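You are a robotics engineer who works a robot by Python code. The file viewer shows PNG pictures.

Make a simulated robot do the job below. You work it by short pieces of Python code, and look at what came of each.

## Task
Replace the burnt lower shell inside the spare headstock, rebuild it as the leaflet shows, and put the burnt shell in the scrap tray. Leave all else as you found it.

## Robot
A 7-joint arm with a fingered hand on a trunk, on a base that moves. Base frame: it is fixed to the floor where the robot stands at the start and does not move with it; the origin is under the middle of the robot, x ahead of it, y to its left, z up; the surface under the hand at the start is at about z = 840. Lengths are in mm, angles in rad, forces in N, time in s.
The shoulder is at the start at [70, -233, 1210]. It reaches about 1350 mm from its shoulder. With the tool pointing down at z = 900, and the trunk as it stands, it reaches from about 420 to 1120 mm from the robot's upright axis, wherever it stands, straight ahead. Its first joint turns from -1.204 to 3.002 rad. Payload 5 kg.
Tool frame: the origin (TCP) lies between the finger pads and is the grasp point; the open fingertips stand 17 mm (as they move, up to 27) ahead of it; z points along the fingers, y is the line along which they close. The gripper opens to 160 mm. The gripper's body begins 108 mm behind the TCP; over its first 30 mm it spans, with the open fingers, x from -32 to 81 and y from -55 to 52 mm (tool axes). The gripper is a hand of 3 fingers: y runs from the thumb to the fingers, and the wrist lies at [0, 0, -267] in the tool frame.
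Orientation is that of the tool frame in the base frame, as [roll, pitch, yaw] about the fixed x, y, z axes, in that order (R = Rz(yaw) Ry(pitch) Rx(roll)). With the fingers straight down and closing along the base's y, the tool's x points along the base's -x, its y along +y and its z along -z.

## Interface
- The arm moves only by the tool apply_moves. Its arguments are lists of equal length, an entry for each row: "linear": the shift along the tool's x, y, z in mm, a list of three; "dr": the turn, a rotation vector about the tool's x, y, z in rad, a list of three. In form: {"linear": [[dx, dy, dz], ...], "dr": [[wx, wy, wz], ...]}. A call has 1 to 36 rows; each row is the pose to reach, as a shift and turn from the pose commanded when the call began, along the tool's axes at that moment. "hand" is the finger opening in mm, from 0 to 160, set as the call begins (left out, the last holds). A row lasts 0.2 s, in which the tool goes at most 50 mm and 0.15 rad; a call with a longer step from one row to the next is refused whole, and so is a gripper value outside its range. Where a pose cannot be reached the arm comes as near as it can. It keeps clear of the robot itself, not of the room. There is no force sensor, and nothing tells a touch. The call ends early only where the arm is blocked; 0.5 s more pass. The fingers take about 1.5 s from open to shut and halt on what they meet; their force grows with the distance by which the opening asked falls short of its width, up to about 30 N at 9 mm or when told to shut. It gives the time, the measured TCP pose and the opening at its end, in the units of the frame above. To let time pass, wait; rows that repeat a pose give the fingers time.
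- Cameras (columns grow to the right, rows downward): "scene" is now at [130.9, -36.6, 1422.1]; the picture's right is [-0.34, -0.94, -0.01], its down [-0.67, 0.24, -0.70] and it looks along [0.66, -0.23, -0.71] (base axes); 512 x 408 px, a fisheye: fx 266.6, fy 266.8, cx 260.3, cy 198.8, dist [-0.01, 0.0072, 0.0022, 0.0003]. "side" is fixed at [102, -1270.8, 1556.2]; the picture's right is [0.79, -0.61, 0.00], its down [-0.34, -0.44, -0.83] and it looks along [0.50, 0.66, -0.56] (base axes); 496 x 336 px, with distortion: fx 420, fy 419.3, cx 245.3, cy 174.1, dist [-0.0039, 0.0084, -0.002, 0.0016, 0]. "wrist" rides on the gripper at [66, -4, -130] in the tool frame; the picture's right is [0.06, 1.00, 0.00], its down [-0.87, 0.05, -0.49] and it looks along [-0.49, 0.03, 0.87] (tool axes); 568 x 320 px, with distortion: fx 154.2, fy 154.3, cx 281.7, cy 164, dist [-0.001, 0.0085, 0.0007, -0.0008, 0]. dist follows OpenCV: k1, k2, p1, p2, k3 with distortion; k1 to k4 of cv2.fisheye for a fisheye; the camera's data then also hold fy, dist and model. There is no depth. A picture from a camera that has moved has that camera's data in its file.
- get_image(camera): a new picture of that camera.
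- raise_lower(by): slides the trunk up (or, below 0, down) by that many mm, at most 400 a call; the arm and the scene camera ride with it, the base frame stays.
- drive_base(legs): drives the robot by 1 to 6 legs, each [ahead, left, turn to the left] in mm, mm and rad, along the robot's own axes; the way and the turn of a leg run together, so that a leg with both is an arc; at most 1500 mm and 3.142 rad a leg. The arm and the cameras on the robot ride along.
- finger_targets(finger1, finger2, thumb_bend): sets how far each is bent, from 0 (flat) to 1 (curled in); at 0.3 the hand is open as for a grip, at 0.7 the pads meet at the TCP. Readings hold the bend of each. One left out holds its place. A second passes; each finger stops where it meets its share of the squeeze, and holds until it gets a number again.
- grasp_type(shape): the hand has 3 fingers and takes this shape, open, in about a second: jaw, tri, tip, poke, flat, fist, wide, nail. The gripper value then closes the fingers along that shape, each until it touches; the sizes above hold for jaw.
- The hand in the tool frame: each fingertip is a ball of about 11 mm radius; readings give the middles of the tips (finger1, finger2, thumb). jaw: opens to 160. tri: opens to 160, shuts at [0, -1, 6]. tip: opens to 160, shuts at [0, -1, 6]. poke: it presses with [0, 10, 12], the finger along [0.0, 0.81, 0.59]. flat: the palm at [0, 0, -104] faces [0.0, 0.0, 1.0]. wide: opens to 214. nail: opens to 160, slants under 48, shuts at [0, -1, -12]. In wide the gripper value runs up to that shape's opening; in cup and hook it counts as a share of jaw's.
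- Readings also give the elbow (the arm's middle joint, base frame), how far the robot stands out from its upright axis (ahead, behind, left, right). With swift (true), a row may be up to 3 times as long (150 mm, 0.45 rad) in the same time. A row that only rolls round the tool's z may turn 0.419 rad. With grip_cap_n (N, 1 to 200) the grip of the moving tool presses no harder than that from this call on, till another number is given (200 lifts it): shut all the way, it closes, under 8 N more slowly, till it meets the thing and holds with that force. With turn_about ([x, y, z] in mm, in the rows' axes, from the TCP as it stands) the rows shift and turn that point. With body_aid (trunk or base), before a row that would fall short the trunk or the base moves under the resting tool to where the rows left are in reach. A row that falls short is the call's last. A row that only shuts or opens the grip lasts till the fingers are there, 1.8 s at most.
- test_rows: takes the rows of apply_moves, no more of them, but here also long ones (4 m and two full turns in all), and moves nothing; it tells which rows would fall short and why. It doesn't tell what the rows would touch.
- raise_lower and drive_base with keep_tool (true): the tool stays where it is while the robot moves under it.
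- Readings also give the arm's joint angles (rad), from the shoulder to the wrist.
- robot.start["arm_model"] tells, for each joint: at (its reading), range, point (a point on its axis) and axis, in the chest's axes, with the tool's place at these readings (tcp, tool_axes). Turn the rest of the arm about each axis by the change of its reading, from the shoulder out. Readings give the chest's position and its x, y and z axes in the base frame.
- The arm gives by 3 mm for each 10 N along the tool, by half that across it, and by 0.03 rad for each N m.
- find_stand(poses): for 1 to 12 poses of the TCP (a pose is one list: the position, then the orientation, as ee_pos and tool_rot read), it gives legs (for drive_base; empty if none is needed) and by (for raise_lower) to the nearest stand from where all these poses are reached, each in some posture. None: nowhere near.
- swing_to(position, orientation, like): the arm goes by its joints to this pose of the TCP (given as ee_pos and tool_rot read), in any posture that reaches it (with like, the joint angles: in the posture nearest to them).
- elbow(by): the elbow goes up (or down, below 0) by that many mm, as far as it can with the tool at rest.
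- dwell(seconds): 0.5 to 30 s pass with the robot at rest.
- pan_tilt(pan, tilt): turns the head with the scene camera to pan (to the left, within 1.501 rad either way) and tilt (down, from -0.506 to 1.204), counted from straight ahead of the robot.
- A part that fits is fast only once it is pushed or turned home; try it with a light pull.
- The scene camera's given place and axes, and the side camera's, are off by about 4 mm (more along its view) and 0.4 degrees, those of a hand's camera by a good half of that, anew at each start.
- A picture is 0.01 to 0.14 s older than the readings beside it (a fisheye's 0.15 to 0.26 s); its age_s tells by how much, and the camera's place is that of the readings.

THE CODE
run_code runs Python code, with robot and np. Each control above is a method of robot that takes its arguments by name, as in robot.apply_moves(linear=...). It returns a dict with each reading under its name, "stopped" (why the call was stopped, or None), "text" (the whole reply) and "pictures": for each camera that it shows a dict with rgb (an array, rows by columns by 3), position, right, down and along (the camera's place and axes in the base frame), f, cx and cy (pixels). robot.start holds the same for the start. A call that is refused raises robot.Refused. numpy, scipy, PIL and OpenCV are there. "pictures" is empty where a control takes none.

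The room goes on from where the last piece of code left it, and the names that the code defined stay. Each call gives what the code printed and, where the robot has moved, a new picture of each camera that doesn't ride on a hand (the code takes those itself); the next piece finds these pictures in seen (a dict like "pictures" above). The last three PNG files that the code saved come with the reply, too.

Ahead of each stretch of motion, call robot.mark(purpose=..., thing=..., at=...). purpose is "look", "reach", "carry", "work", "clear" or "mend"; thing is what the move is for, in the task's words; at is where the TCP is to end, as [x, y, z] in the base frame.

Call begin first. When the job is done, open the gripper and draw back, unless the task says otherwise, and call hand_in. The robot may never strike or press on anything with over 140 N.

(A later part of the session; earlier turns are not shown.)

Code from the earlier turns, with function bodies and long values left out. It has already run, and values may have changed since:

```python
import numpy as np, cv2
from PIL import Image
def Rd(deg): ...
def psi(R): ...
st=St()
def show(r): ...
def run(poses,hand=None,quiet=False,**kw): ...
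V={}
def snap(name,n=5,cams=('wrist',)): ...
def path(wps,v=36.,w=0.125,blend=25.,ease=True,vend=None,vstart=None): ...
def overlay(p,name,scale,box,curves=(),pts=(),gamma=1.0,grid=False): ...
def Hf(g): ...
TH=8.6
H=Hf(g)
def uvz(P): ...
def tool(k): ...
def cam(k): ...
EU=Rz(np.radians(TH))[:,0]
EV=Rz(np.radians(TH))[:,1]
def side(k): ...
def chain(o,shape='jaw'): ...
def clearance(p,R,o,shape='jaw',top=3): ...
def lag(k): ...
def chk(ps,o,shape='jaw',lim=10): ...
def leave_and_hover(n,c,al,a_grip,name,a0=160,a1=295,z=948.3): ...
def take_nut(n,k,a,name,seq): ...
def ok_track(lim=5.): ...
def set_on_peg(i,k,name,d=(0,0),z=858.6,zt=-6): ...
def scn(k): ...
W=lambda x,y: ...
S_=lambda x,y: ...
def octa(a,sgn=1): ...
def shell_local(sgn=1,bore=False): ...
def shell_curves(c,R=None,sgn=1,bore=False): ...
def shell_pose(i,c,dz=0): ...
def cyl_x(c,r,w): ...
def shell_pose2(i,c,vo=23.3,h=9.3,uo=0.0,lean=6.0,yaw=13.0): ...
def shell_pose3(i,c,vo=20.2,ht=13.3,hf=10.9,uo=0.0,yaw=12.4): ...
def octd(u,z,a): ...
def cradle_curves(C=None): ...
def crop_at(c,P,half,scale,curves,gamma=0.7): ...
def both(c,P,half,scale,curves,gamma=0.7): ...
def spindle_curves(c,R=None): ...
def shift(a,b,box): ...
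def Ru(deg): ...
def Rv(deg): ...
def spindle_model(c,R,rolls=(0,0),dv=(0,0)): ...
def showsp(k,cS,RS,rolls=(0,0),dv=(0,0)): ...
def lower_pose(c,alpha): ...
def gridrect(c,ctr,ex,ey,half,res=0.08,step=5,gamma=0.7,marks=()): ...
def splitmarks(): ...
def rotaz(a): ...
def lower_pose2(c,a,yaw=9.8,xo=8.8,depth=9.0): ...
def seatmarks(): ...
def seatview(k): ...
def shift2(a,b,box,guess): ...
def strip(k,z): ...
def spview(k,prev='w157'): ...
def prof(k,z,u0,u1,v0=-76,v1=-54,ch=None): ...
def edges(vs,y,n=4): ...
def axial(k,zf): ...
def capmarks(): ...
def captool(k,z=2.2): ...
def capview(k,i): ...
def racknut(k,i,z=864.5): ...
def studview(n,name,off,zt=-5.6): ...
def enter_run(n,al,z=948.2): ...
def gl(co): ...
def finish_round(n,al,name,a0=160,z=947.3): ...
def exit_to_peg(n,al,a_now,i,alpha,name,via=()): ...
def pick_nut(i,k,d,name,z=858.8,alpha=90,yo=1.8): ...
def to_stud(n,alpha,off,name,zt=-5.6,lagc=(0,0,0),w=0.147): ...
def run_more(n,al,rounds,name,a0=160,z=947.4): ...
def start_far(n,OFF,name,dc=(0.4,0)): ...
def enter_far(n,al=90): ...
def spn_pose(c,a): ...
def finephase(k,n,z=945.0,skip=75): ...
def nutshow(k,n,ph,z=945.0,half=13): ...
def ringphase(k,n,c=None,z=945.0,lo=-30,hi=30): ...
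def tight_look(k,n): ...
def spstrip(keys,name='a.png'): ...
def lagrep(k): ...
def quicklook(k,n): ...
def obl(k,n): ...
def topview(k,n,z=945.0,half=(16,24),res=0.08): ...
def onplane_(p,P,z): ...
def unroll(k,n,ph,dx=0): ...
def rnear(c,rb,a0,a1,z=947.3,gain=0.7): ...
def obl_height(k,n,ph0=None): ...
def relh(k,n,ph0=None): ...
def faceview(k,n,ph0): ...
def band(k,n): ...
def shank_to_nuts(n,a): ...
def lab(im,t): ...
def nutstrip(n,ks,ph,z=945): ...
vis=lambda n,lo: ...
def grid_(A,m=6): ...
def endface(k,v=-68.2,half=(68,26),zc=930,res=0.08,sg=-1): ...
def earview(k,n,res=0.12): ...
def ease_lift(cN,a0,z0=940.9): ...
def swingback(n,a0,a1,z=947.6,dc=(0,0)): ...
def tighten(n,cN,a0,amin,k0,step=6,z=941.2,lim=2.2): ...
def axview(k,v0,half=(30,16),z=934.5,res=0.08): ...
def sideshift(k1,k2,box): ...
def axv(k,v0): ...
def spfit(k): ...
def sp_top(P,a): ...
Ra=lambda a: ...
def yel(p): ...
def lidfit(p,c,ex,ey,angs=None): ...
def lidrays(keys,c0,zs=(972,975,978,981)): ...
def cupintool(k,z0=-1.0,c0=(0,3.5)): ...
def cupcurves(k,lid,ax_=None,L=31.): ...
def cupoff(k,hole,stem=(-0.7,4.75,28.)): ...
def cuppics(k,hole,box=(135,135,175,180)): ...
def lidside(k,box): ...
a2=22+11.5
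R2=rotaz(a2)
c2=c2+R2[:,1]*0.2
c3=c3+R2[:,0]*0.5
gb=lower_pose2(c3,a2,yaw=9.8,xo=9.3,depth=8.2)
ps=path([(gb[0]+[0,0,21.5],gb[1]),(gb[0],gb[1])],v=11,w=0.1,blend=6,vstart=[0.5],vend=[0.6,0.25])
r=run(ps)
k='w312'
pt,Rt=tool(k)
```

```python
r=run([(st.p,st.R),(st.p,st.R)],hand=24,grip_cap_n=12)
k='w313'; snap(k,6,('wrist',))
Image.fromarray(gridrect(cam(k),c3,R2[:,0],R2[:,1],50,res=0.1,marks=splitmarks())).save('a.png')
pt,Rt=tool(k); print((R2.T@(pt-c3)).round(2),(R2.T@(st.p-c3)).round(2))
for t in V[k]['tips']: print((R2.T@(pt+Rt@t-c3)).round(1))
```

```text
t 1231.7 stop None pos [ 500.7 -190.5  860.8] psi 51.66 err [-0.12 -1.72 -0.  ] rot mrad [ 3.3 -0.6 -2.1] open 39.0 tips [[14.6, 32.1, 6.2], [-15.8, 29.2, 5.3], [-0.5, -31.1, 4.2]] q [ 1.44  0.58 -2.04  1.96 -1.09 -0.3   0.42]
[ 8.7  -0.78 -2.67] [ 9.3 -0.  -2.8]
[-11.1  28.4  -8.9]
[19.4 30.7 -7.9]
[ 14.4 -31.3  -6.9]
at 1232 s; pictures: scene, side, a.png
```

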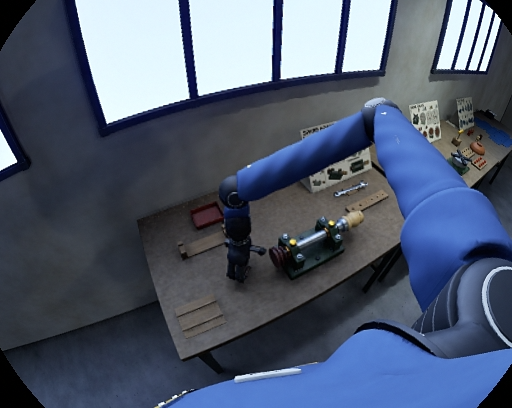

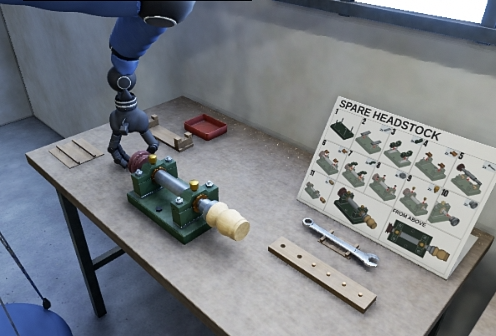

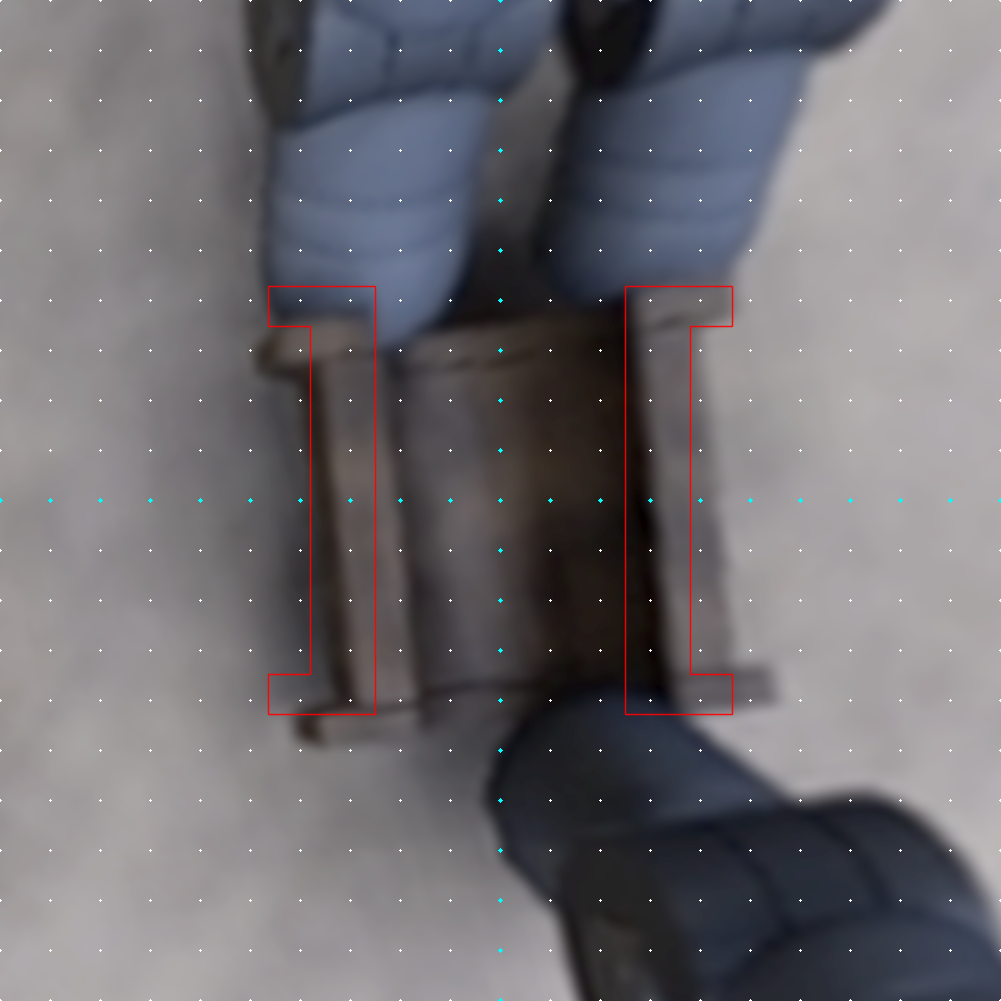

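```python
robot.mark(purpose='carry',thing='burnt shell to the scrap tray',at=H(358,288,864).tolist())
p0=st.p.copy()
r=run([(p0+[0,0,d],st.R) for d in (1.5,4.5,9,15)])
k='w314'; snap(k,6,('wrist',))
pt,Rt=tool(k); dz=pt-tool('w313')[0]
c4=c3+R2[:,0]*2.3-R2[:,1]*1.2; R4=rotaz(a2+5.3)
Image.fromarray(np.hstack([gridrect(cam('w313'),c4,R4[:,0],R4[:,1],45,res=0.1,marks=splitmarks()),gridrect(cam(k),c4+dz,R4[:,0],R4[:,1],45,res=0.1,marks=splitmarks())])).save('a.png')
```

```text
t 1233.0 stop None pos [ 500.5 -189.1  874.9] psi 51.66 err [-0.32 -0.32 -0.9 ] rot mrad [ 3.3 -0.6 -2.1] open 29.7 tips [[14.1, 22.3, 6.4], [-15.3, 23.5, 4.4], [0.3, -25.4, 3.8]] q [ 1.46  0.59 -2.04  1.97 -1.11 -0.29  0.44]
at 1233 s; pictures: scene, side, a.png
```

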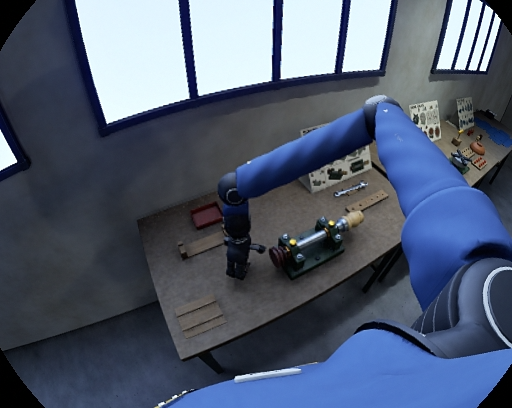

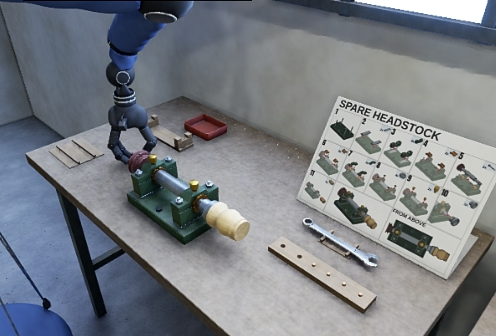

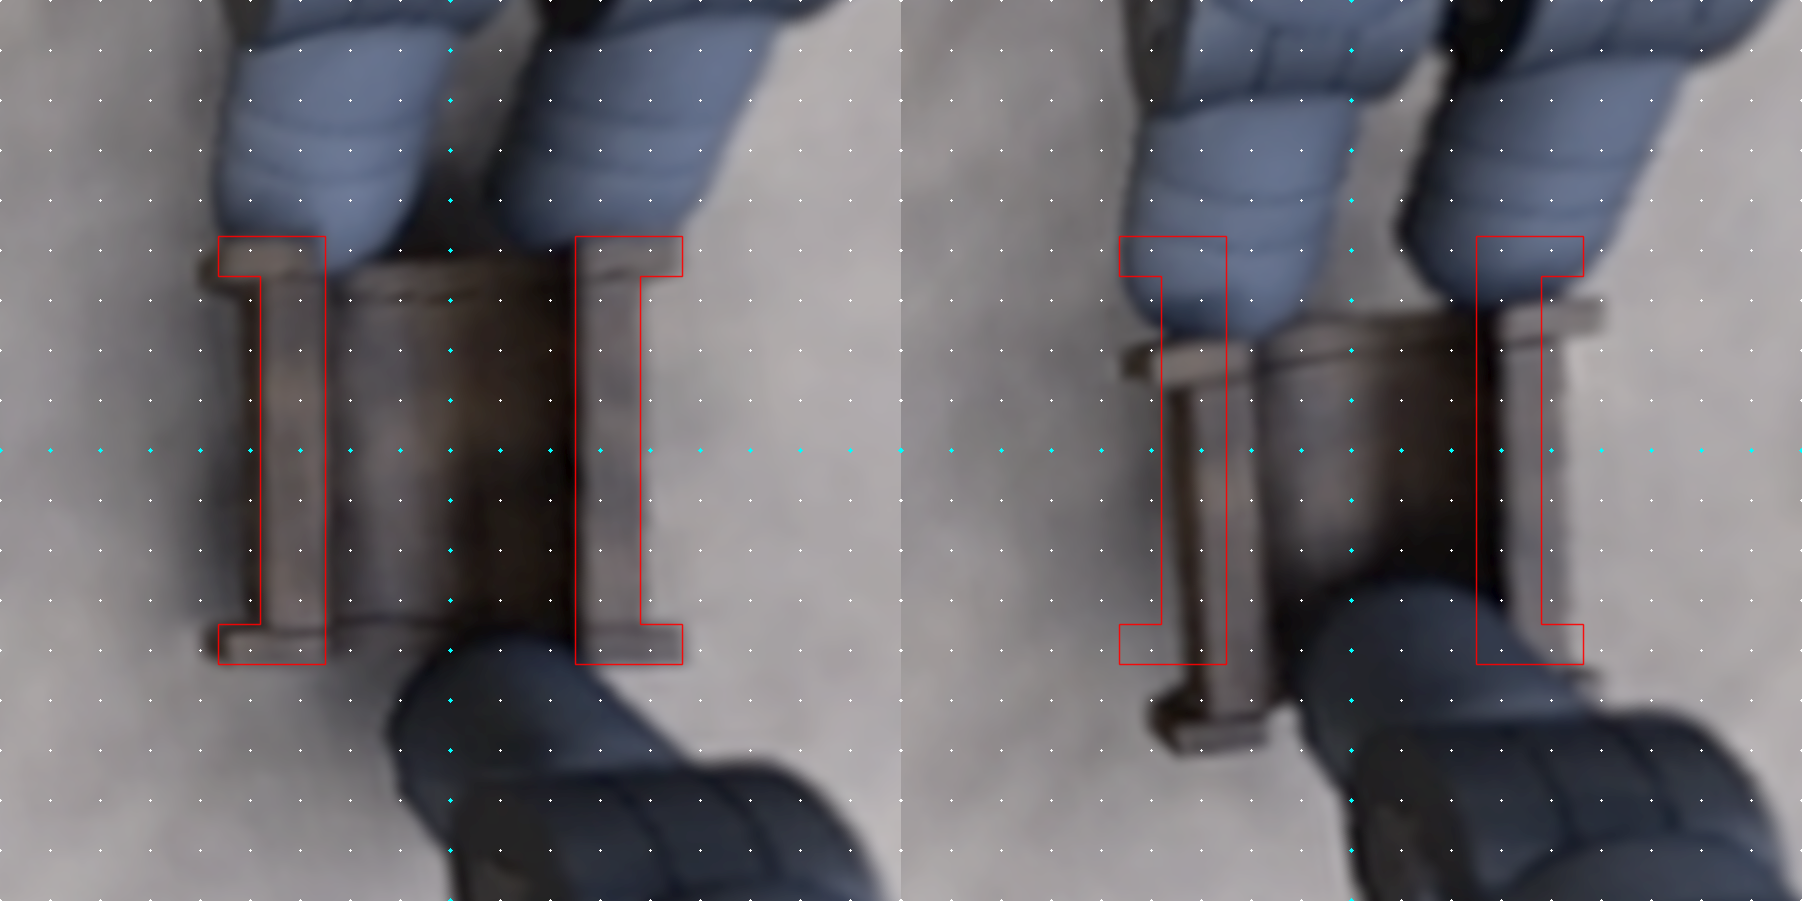

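```python
p0=st.p.copy()
robot.mark(purpose='mend',thing='burnt shell (set back after the thumb slid into its bore)',at=(p0+[0,0,-8]).tolist())
r=run([(p0+[0,0,-d],st.R) for d in (3,6,8)])
r=run([(st.p,st.R)],hand=72,grip_cap_n=14)
k='w315'; snap(k,6,('wrist',))
c5=c4-R4[:,1]*6
Image.fromarray(gridrect(cam(k),c5,R4[:,0],R4[:,1],55,res=0.11,marks=splitmarks())).save('a.png')
```

```text
t 1233.9 stop None pos [ 500.6 -189.4  868.7] psi 51.66 err [-0.22 -0.62  0.9 ] rot mrad [ 3.3 -0.6 -2.1] open 29.1 tips [[14.9, 22.4, 5.4], [-15.6, 24.2, 6.3], [0.3, -24.1, 4.0]] q [ 1.45  0.58 -2.05  1.96 -1.1  -0.3   0.43]
t 1235.3 stop None pos [ 500.9 -189.1  868.4] psi 51.66 err [ 0.08 -0.32  0.6 ] rot mrad [ 3.3 -0.6 -2.1] open 70.6 tips [[15.6, 45.4, 6.7], [-14.9, 46.2, 6.5], [-0.1, -48.2, 4.1]] q [ 1.45  0.58 -2.05  1.96 -1.09 -0.3   0.43]
at 1235 s; pictures: scene, side, a.png
```

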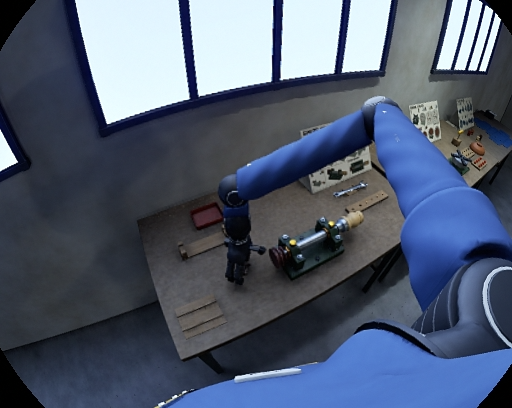

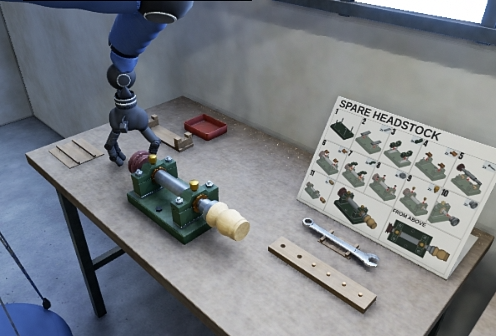

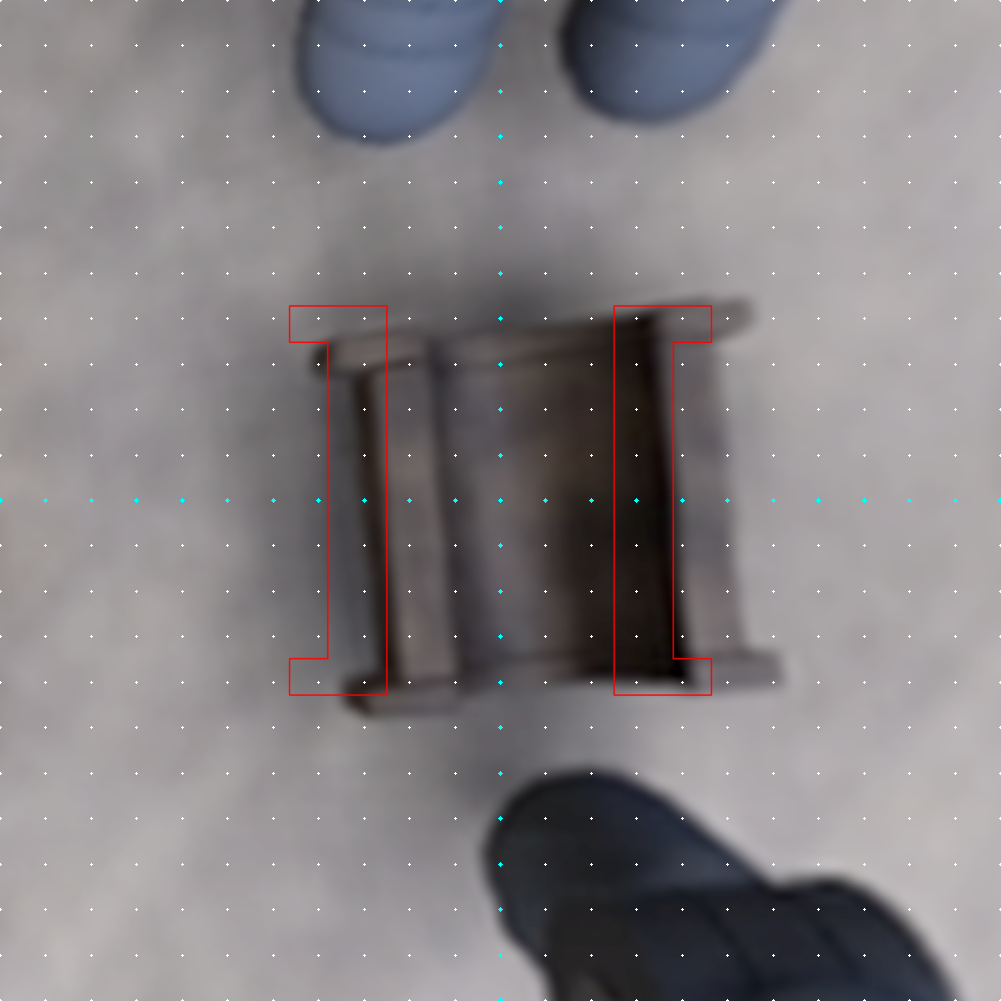

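```python
c6=c5+R4[:,0]*5.6-R4[:,1]*0.7; a6=a2+5.3+4.5; R6=rotaz(a6)
Rg=Rd(TH+a6-90)
gp=np.r_[c6[:2],861.5]+R6[:,0]*2.0   # fingers bear on the flanges, thumb on the wall
robot.mark(purpose='mend',thing='burnt shell (grip across its width)',at=gp.tolist())
ps=path([(np.r_[(st.p[:2]*0.6+gp[:2]*0.4),886],Rd(TH+a6-12)),(gp+[0,0,24],Rd(TH+a6-80)),(gp+[0,0,16],Rg)],v=14,w=0.148,blend=4,vstart=[0.6],vend=[0.6,0.25])
chk(ps+[(gp,Rg)],72,lim=30)
for p,R in ps: print((R6.T@(p-c6)).round(1),round(psi(R)-TH,1))
print(clearance(gp,Rg,72,'jaw',4))
r=run(ps)
k='w316'; snap(k,6,('wrist',))
Image.fromarray(gridrect(cam(k),c6,R6[:,0],R6[:,1],55,res=0.11,marks=splitmarks())).save('a.png')
pt,Rt=tool(k); print((R6.T@(pt-c6)).round(2),(R6.T@(st.p-c6)).round(2))
for t in V[k]['tips']: print((R6.T@(pt+Rt@t-c6)).round(1))
```

```text
closest ((2.1, 'table', [15.0, 46.0, 17.0]), 13)
[ 2.   6.  11.4] 38.6
[ 2.   3.8 21.9] 30.7
[ 2.   3.5 22.1] 22.9
[ 2.   3.2 22.2] 15.0
[ 2.   2.7 22.2] 7.1
[ 2.   2.3 22.2] -0.7
[ 2.   1.8 22.1] -8.6
[ 2.   1.3 22. ] -16.4
[ 2.   0.9 21.8] -24.3
[ 2.   0.6 21.6] -32.2
[ 2.   0.  19.2] -40.0
[ 2.   0.  15.5] -44.7
[ 2.   0.  13.9] -46.7
[(2.1, 'table', [15.0, 46.0, 17.0]), (36.0, 'pulley', [0.0, -72.0, -53.0]), (81.0, 'base', [0.0, -66.0, -40.0]), (87.0, 'flange', [0.0, -72.0, -53.0])]
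t 1238.4 stop None pos [ 506.1 -191.   877.5] psi -38.25 err [-0.28  2.22  0.  ] rot mrad [ 2.7 -0.8 -0.5] open 70.9 tips [[15.6, 45.4, 6.7], [-14.9, 46.2, 6.5], [-0.1, -48.2, 4.1]] q [ 1.36  0.62 -1.89  1.95 -1.22 -0.32  1.97]
[ 3.45  0.39 13.17] [ 2.   0.  13.9]
[48.9 16.   6.5]
[ 49.6 -14.5   6.7]
[-44.7   0.3   9. ]
at 1238 s; pictures: scene, side, a.png
```

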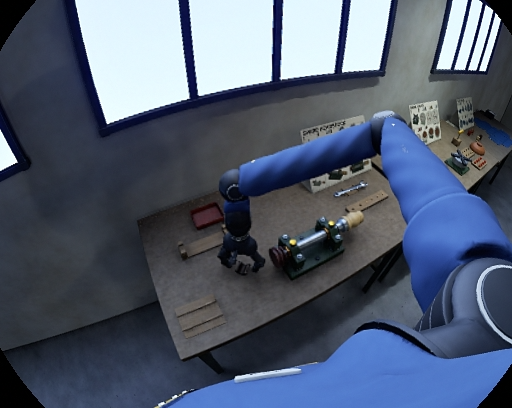

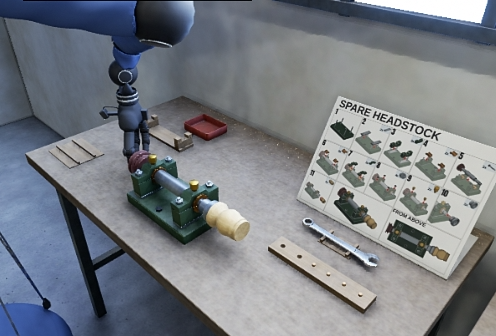

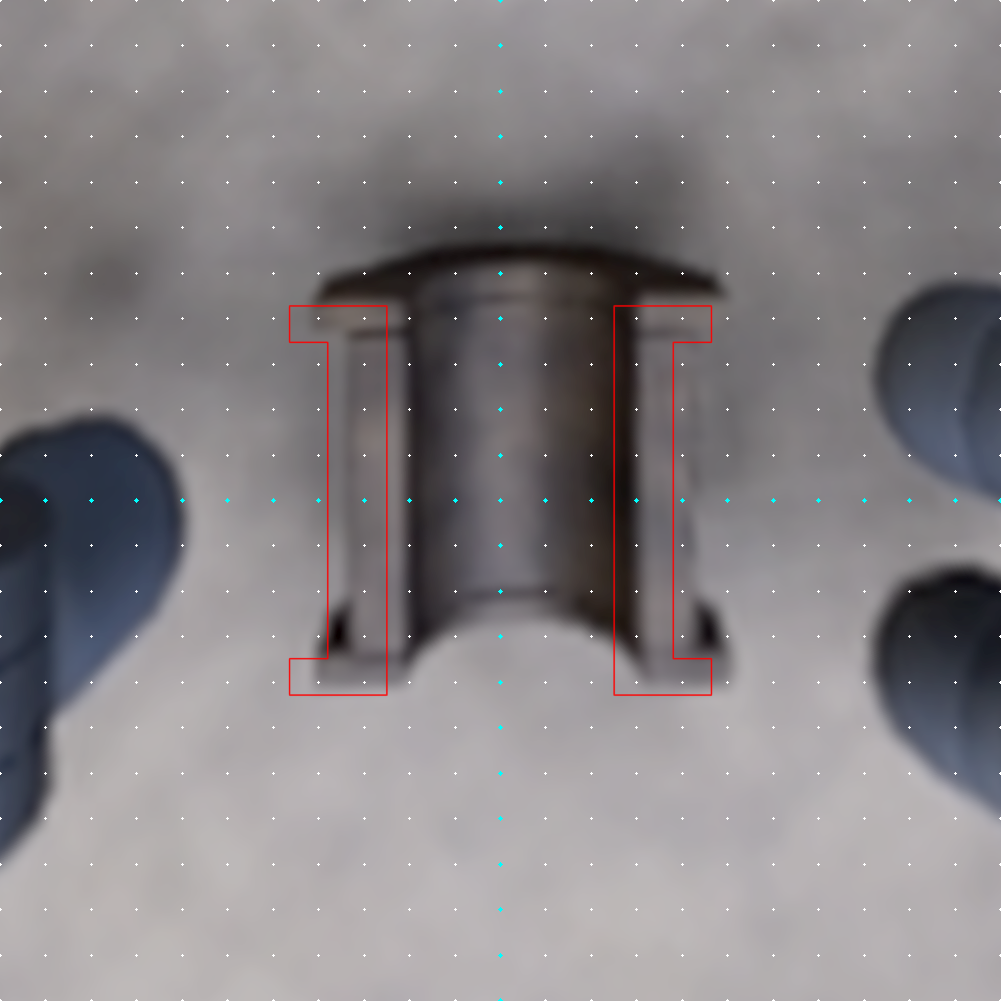

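```python
c6=c6+R6[:,0]*2.4+R6[:,1]*1.1
gp=np.r_[c6[:2],861.5]+R6[:,0]*1.5
ps=path([(gp,Rg)],v=8,vstart=[0.6],vend=[0.5,0.2])
r=run(ps,hand=60)
r=run([(st.p,st.R)],hand=20,grip_cap_n=14)
k='w317'; snap(k,6,('wrist',))
Image.fromarray(gridrect(cam(k),c6,R6[:,0],R6[:,1],55,res=0.11,marks=splitmarks())).save('a.png')
pt,Rt=tool(k); print((R6.T@(pt-c6)).round(2),(R6.T@(st.p-c6)).round(2))
for t in V[k]['tips']: print((R6.T@(pt+Rt@t-c6)).round(1))
```

```text
t 1239.5 stop None pos [ 506.  -190.4  861.5] psi -38.25 err [-0.69  0.64  0.  ] rot mrad [ 3.9  0.8 -0.5] open 60.3 tips [[14.8, 41.1, 6.6], [-14.1, 40.8, 6.8], [0.1, -42.5, 5.2]] q [ 1.34  0.62 -1.9   1.93 -1.2  -0.34  1.95]
t 1240.6 stop None pos [ 506.3 -190.4  861. ] psi -38.25 err [-0.39  0.64 -0.5 ] rot mrad [ 3.9  0.8 -0.5] open 38.1 tips [[15.0, 29.3, 5.9], [-15.3, 27.4, 6.3], [-0.4, -30.7, 4.0]] q [ 1.34  0.62 -1.9   1.93 -1.2  -0.34  1.95]
[ 1.72 -0.   -2.64] [ 1.5  0.  -2.1]
[31.  15.  -8.5]
[ 29.1 -15.3  -8.9]
[-29.   -0.4  -6.7]
at 1241 s; pictures: scene, side, a.png
```

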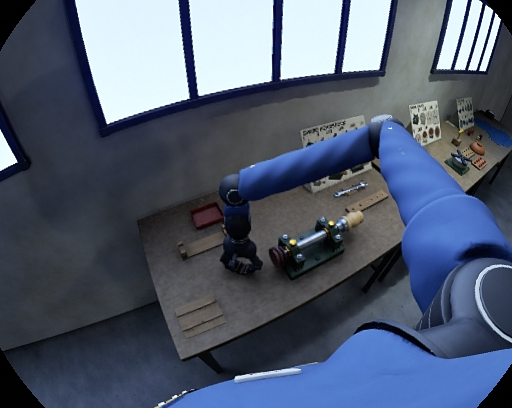

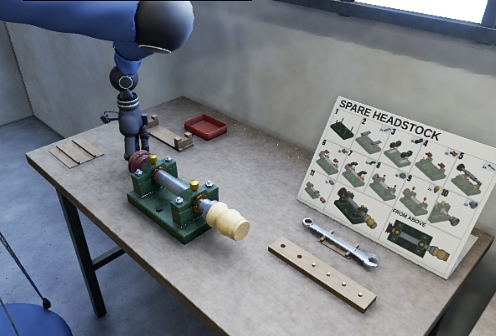

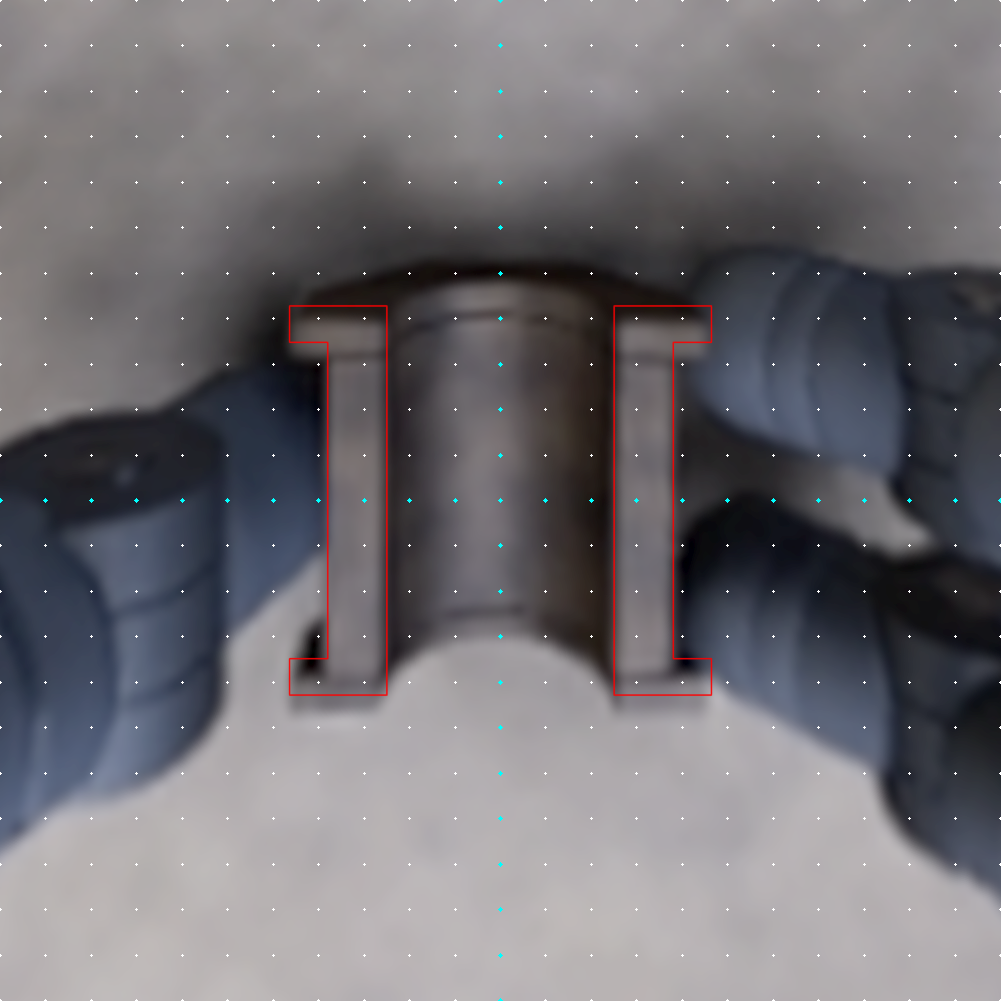

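```python
R0a=Rd(TH)
robot.mark(purpose='carry',thing='burnt shell to the scrap tray',at=H(357,286,864).tolist())
p0=st.p.copy()
r=run([(p0+[0,0,d],st.R) for d in (2,6,13)],quiet=True)
print(r['opening'],r['fingertips'])
if abs(r['opening']-38)<4:
    ps=path([(p0+[0,0,45],Rg),(H(130,262,938),Rd(TH-32)),(H(345,285,938),R0a),(H(357,286,902),R0a)],v=34,w=0.12,blend=25,vstart=[0.4,0.7],vend=[0.6,0.35,0.15])
    chk(ps,38,lim=30)
    for p,R in ps: print(uvz(p).round(1),round(psi(R)-TH,1))
    r=run(ps)
k='w318'; snap(k,6,('wrist','side'))
Image.fromarray(np.hstack([gridrect(cam(k),H(357,286,z),-EV,EU,(90,75),res=0.2,step=10) for z in (866,843)])).save('a.png')
Image.fromarray(overlay(cam(k),None,2,(0,0,568,320),gamma=0.8)).save('b.png')
```

```text
37.8 [[15.0, 29.3, 5.9], [-15.3, 27.4, 6.3], [-0.4, -30.7, 4.0]]
closest ((28.0, 'table', [15.0, 29.0, 17.0]), 0)
[ 53.3 259.1 887.4] -46.7
[ 59.9 259.4 907.9] -45.7
[ 89.1 260.5 921.2] -39.8
[119.2 261.7 932.8] -34.1
[150.8 264.2 937.9] -28.9
[182.9 267.7 938. ] -24.1
[215.  271.1 938. ] -19.4
[247.1 274.5 938. ] -14.6
[279.1 278.  938. ] -9.8
[311.2 281.4 938. ] -5.0
[342.4 284.7 933.7] 0.0
[351.9 285.6 917.3] 0.0
[355.5 285.9 906.6] 0.0
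[357. 286. 902.] 0.0
t 1244.9 stop None pos [ 804.  -117.6  901. ] psi 8.23 err [ 0.92  2.08 -1.  ] rot mrad [-3.1 -3.5 -4.4] open 37.8 tips [[14.8, 30.3, 5.9], [-15.0, 26.6, 6.3], [-0.4, -30.7, 4.0]] q [ 1.48  0.26 -1.96  1.16 -1.16  0.07  0.79]
at 1245 s; pictures: scene, side, a.png, b.png
```

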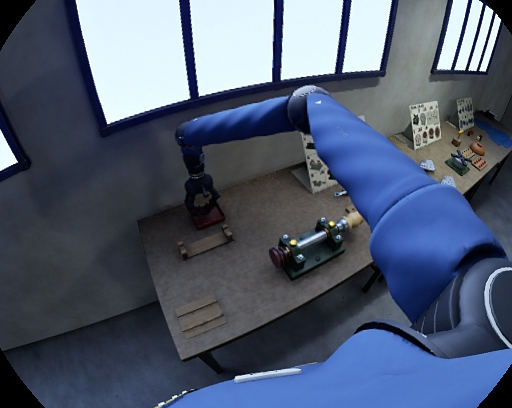

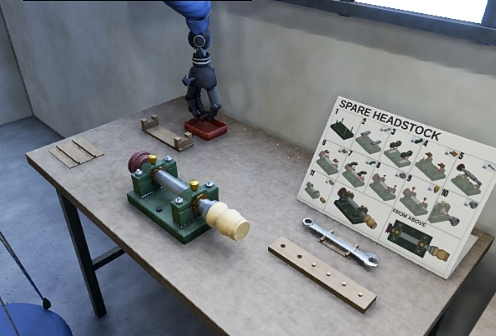

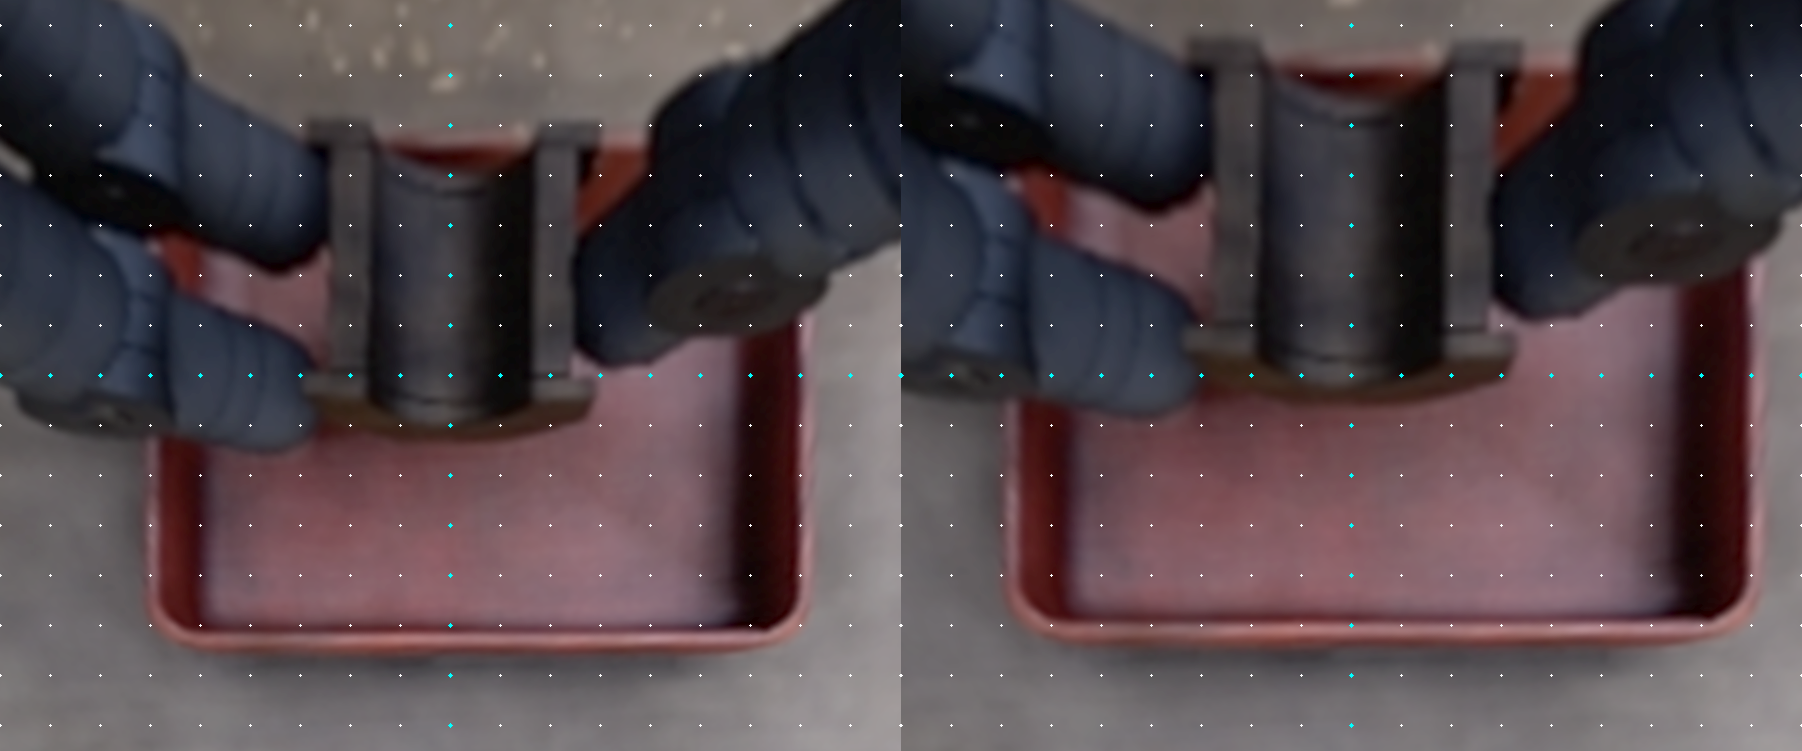

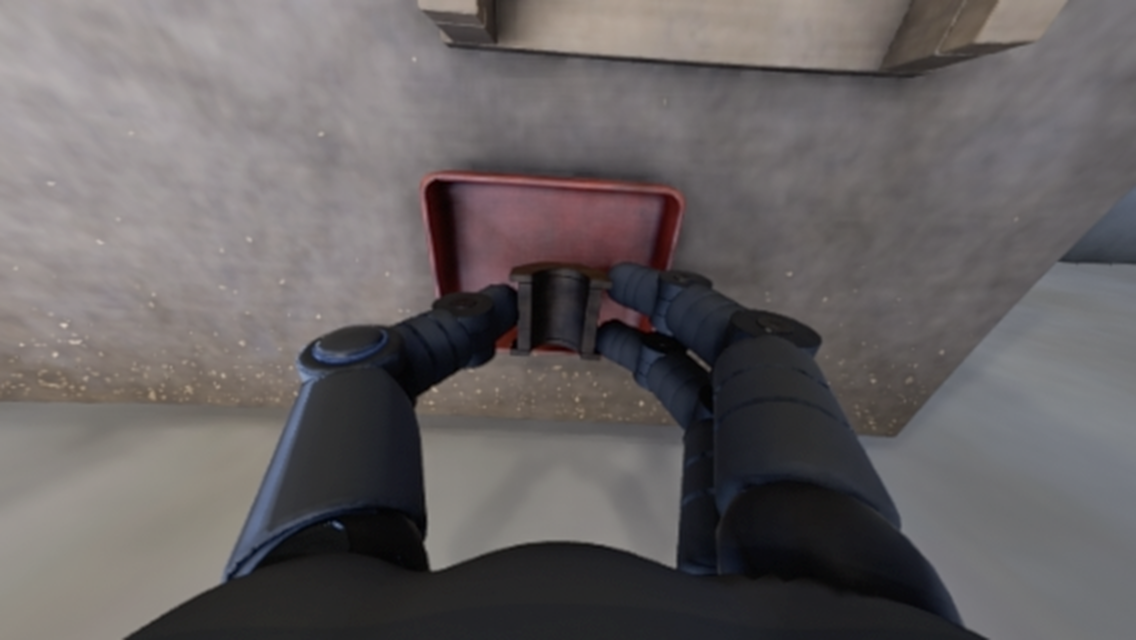

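```python
def traysd(P,c=(353.,280.5),hu=46.,hv=61.,top=872.):
    q=np.abs(P[:,:2]-c)-[hu,hv]
    d2=np.where((q>0).any(1),np.linalg.norm(np.maximum(q,0),axis=1),q.max(1))   # signed distance to inner outline
    dw=np.abs(d2-1.5)-1.5
    dz=P[:,2]-top
    return np.where(dz>0,np.hypot(np.maximum(dw,0),dz),dw)
for al in (0,-15,15,-25,25):
    best=[]
    for du in range(-14,15,2):
        for dv in range(-14,6,1):
            p=H(353+du,280.5+dv,865); R=Rd(TH+al); C=chain(48); P=uvz(p+C[:,:3]@R.T)
            best.append(((traysd(P)-C[:,3]).min().round(1),du,dv))
    print(al,sorted(best)[-3:])
Image.fromarray(np.hstack([gridrect(c,H(353,280.5,872),-EV,EU,(90,75),res=0.3,step=10,marks=[np.array([(-62,-47),(62,-47),(62,47),(-62,47),(-62,-47)])]) for c in (cam('w318'),cam('w309'),side('w301'))])).save('a.png')
```

```text
0 [(np.float64(1.8), 10, -7), (np.float64(1.8), 12, -7), (np.float64(1.8), 14, -7)]
-15 [(np.float64(1.2), 2, -8), (np.float64(1.2), 4, -9), (np.float64(1.2), 4, -8)]
15 [(np.float64(1.2), 12, -8), (np.float64(1.2), 14, -9), (np.float64(1.2), 14, -8)]
-25 [(np.float64(2.9), -10, -9), (np.float64(2.9), -8, -9), (np.float64(2.9), -6, -9)]
25 [(np.float64(2.9), 10, -9), (np.float64(2.9), 12, -9), (np.float64(2.9), 14, -9)]
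at 1245 s; pictures: a.png
```

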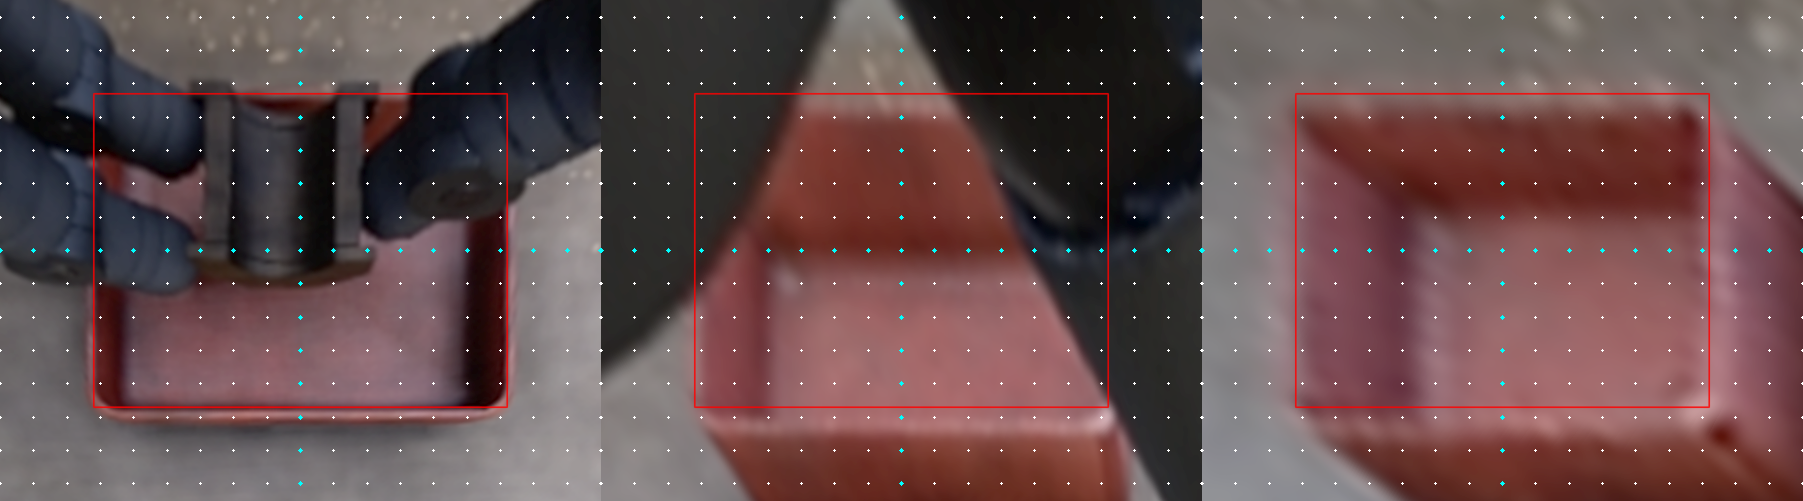

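```python
tp=H(353,272.5,864.3)
robot.mark(purpose='carry',thing='burnt shell into the scrap tray',at=tp.tolist())
ps=path([(tp+[0,0,24],R0a),(tp,R0a)],v=12,blend=7,vstart=[0.5],vend=[0.6,0.35,0.15])
for p,R in ps:
    C=chain(38); print(uvz(p).round(1),(traysd(uvz(p+C[:,:3]@R.T))-C[:,3]).min().round(1))
r=run(ps)
k='w319'; snap(k,6,('wrist','side'))
pt,Rt=tool(k); print(uvz(pt).round(1))
Image.fromarray(np.hstack([gridrect(cam(k),H(353,280.5,z),-EV,EU,(90,75),res=0.2,step=10,marks=[np.array([(-62,-47),(62,-47),(62,47),(-62,47),(-62,-47)])]) for z in (870,843)])).save('a.png')
Image.fromarray(overlay(side(k),None,12,(178,95,238,148),gamma=0.7)).save('b.png')
```

```text
[355.8 281.9 897.8] 23.5
[353.5 274.3 889. ] 16.7
[353.  272.5 877.4] 10.4
[353.  272.5 870.3] 7.4
[353.  272.5 866.1] 5.8
[353.  272.5 864.3] 4.9
t 1246.3 stop None pos [ 800.7 -132.7  864.3] psi 8.57 err [-0.41  0.92  0.  ] rot mrad [ 0.9 -1.9  1.6] open 38.2 tips [[14.8, 30.3, 5.9], [-15.0, 26.6, 6.3], [-0.4, -30.7, 4.0]] q [ 1.44  0.26 -1.97  1.13 -1.12  0.06  0.75]
[352.7 273.  863.8]
at 1246 s; pictures: scene, side, a.png, b.png
```

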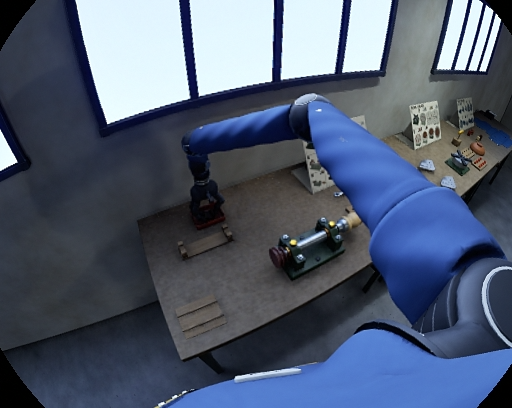

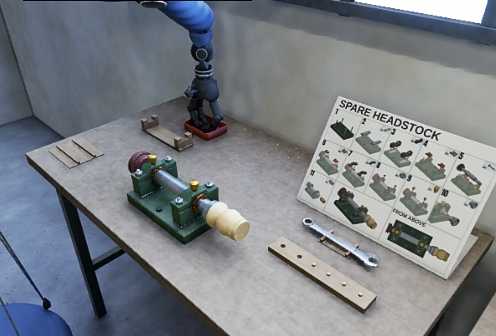

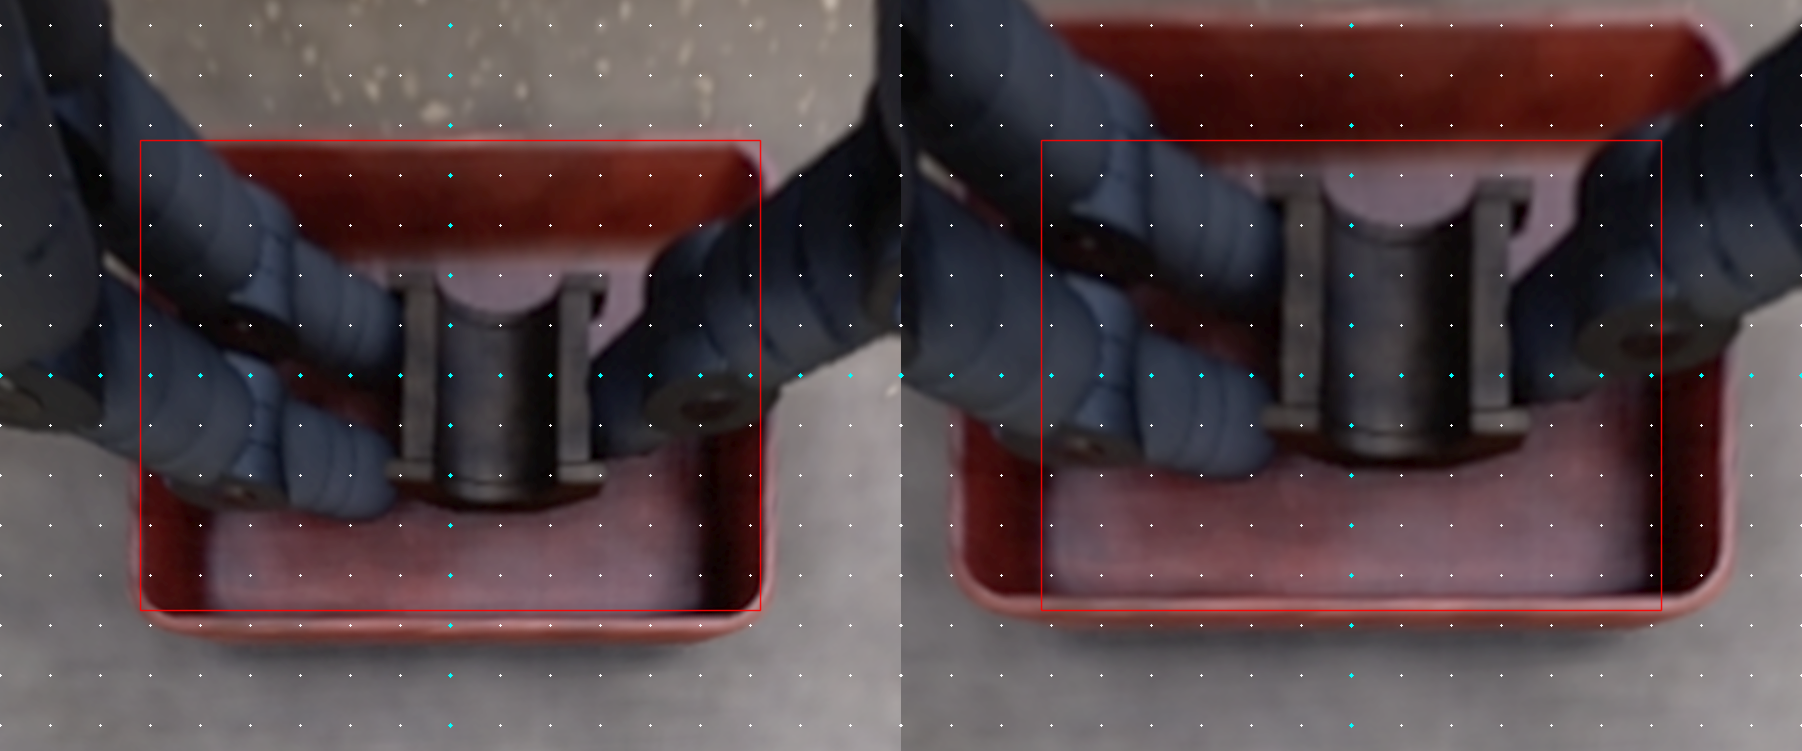

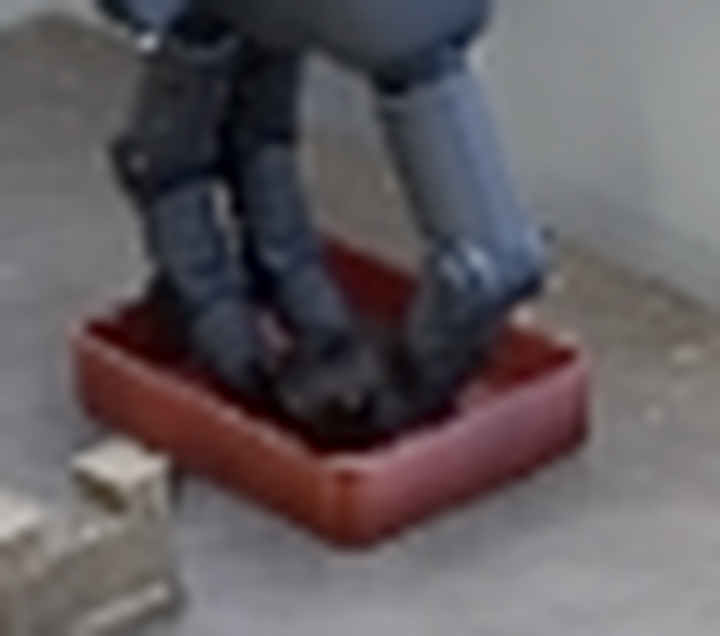

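```python
endp=H(170,230,1090)
robot.mark(purpose='clear',thing='burnt shell in the scrap tray',at=endp.tolist())
r=run([(st.p,st.R)],hand=48)
p0=st.p.copy()
r=run([(p0+[0,0,d],st.R) for d in (3,9,19,33)],quiet=True)
print(r['opening'])
ps=path([(p0+[0,0,90],R0a),(endp,R0a)],v=42,blend=40,vstart=[0.5,0.8])
r=run(ps,hand=110)
k='w320'; snap(k,8,('wrist','side','scene'))
Image.fromarray(overlay(cam(k),None,3,(0,0,568,320),gamma=0.8)).save('a.png')
Image.fromarray(np.hstack([overlay(V[k+'_scene'],None,5,(165,150,405,300),gamma=0.7)])).save('b.png')
Image.fromarray(np.vstack([overlay(side(k_),None,5,(110,105,400,325),gamma=0.85) for k_ in ('w3',k)])).save('c.png')
```

```text
t 1247.6 stop None pos [ 800.8 -133.4  862.8] psi 8.46 err [-0.31  0.22 -1.5 ] rot mrad [ 0.9 -1.9 -0.4] open 48.3 tips [[14.9, 34.5, 5.8], [-15.3, 34.2, 5.6], [-0.3, -35.7, 4.6]] q [ 1.44  0.26 -1.97  1.12 -1.12  0.05  0.75]
48.3
t 1251.3 stop None pos [ 627.6 -201.3 1090.5] psi 8.57 err [1.22 1.34 0.5 ] rot mrad [ 0.7 -0.9  1.6] open 109.1 tips [[15.9, 65.0, 6.2], [-15.4, 64.8, 5.3], [0.7, -68.0, 4.8]] q [ 1.8   0.58 -1.99  1.89 -1.23  0.08  1.13]
at 1251 s; pictures: scene, side, a.png, b.png
```

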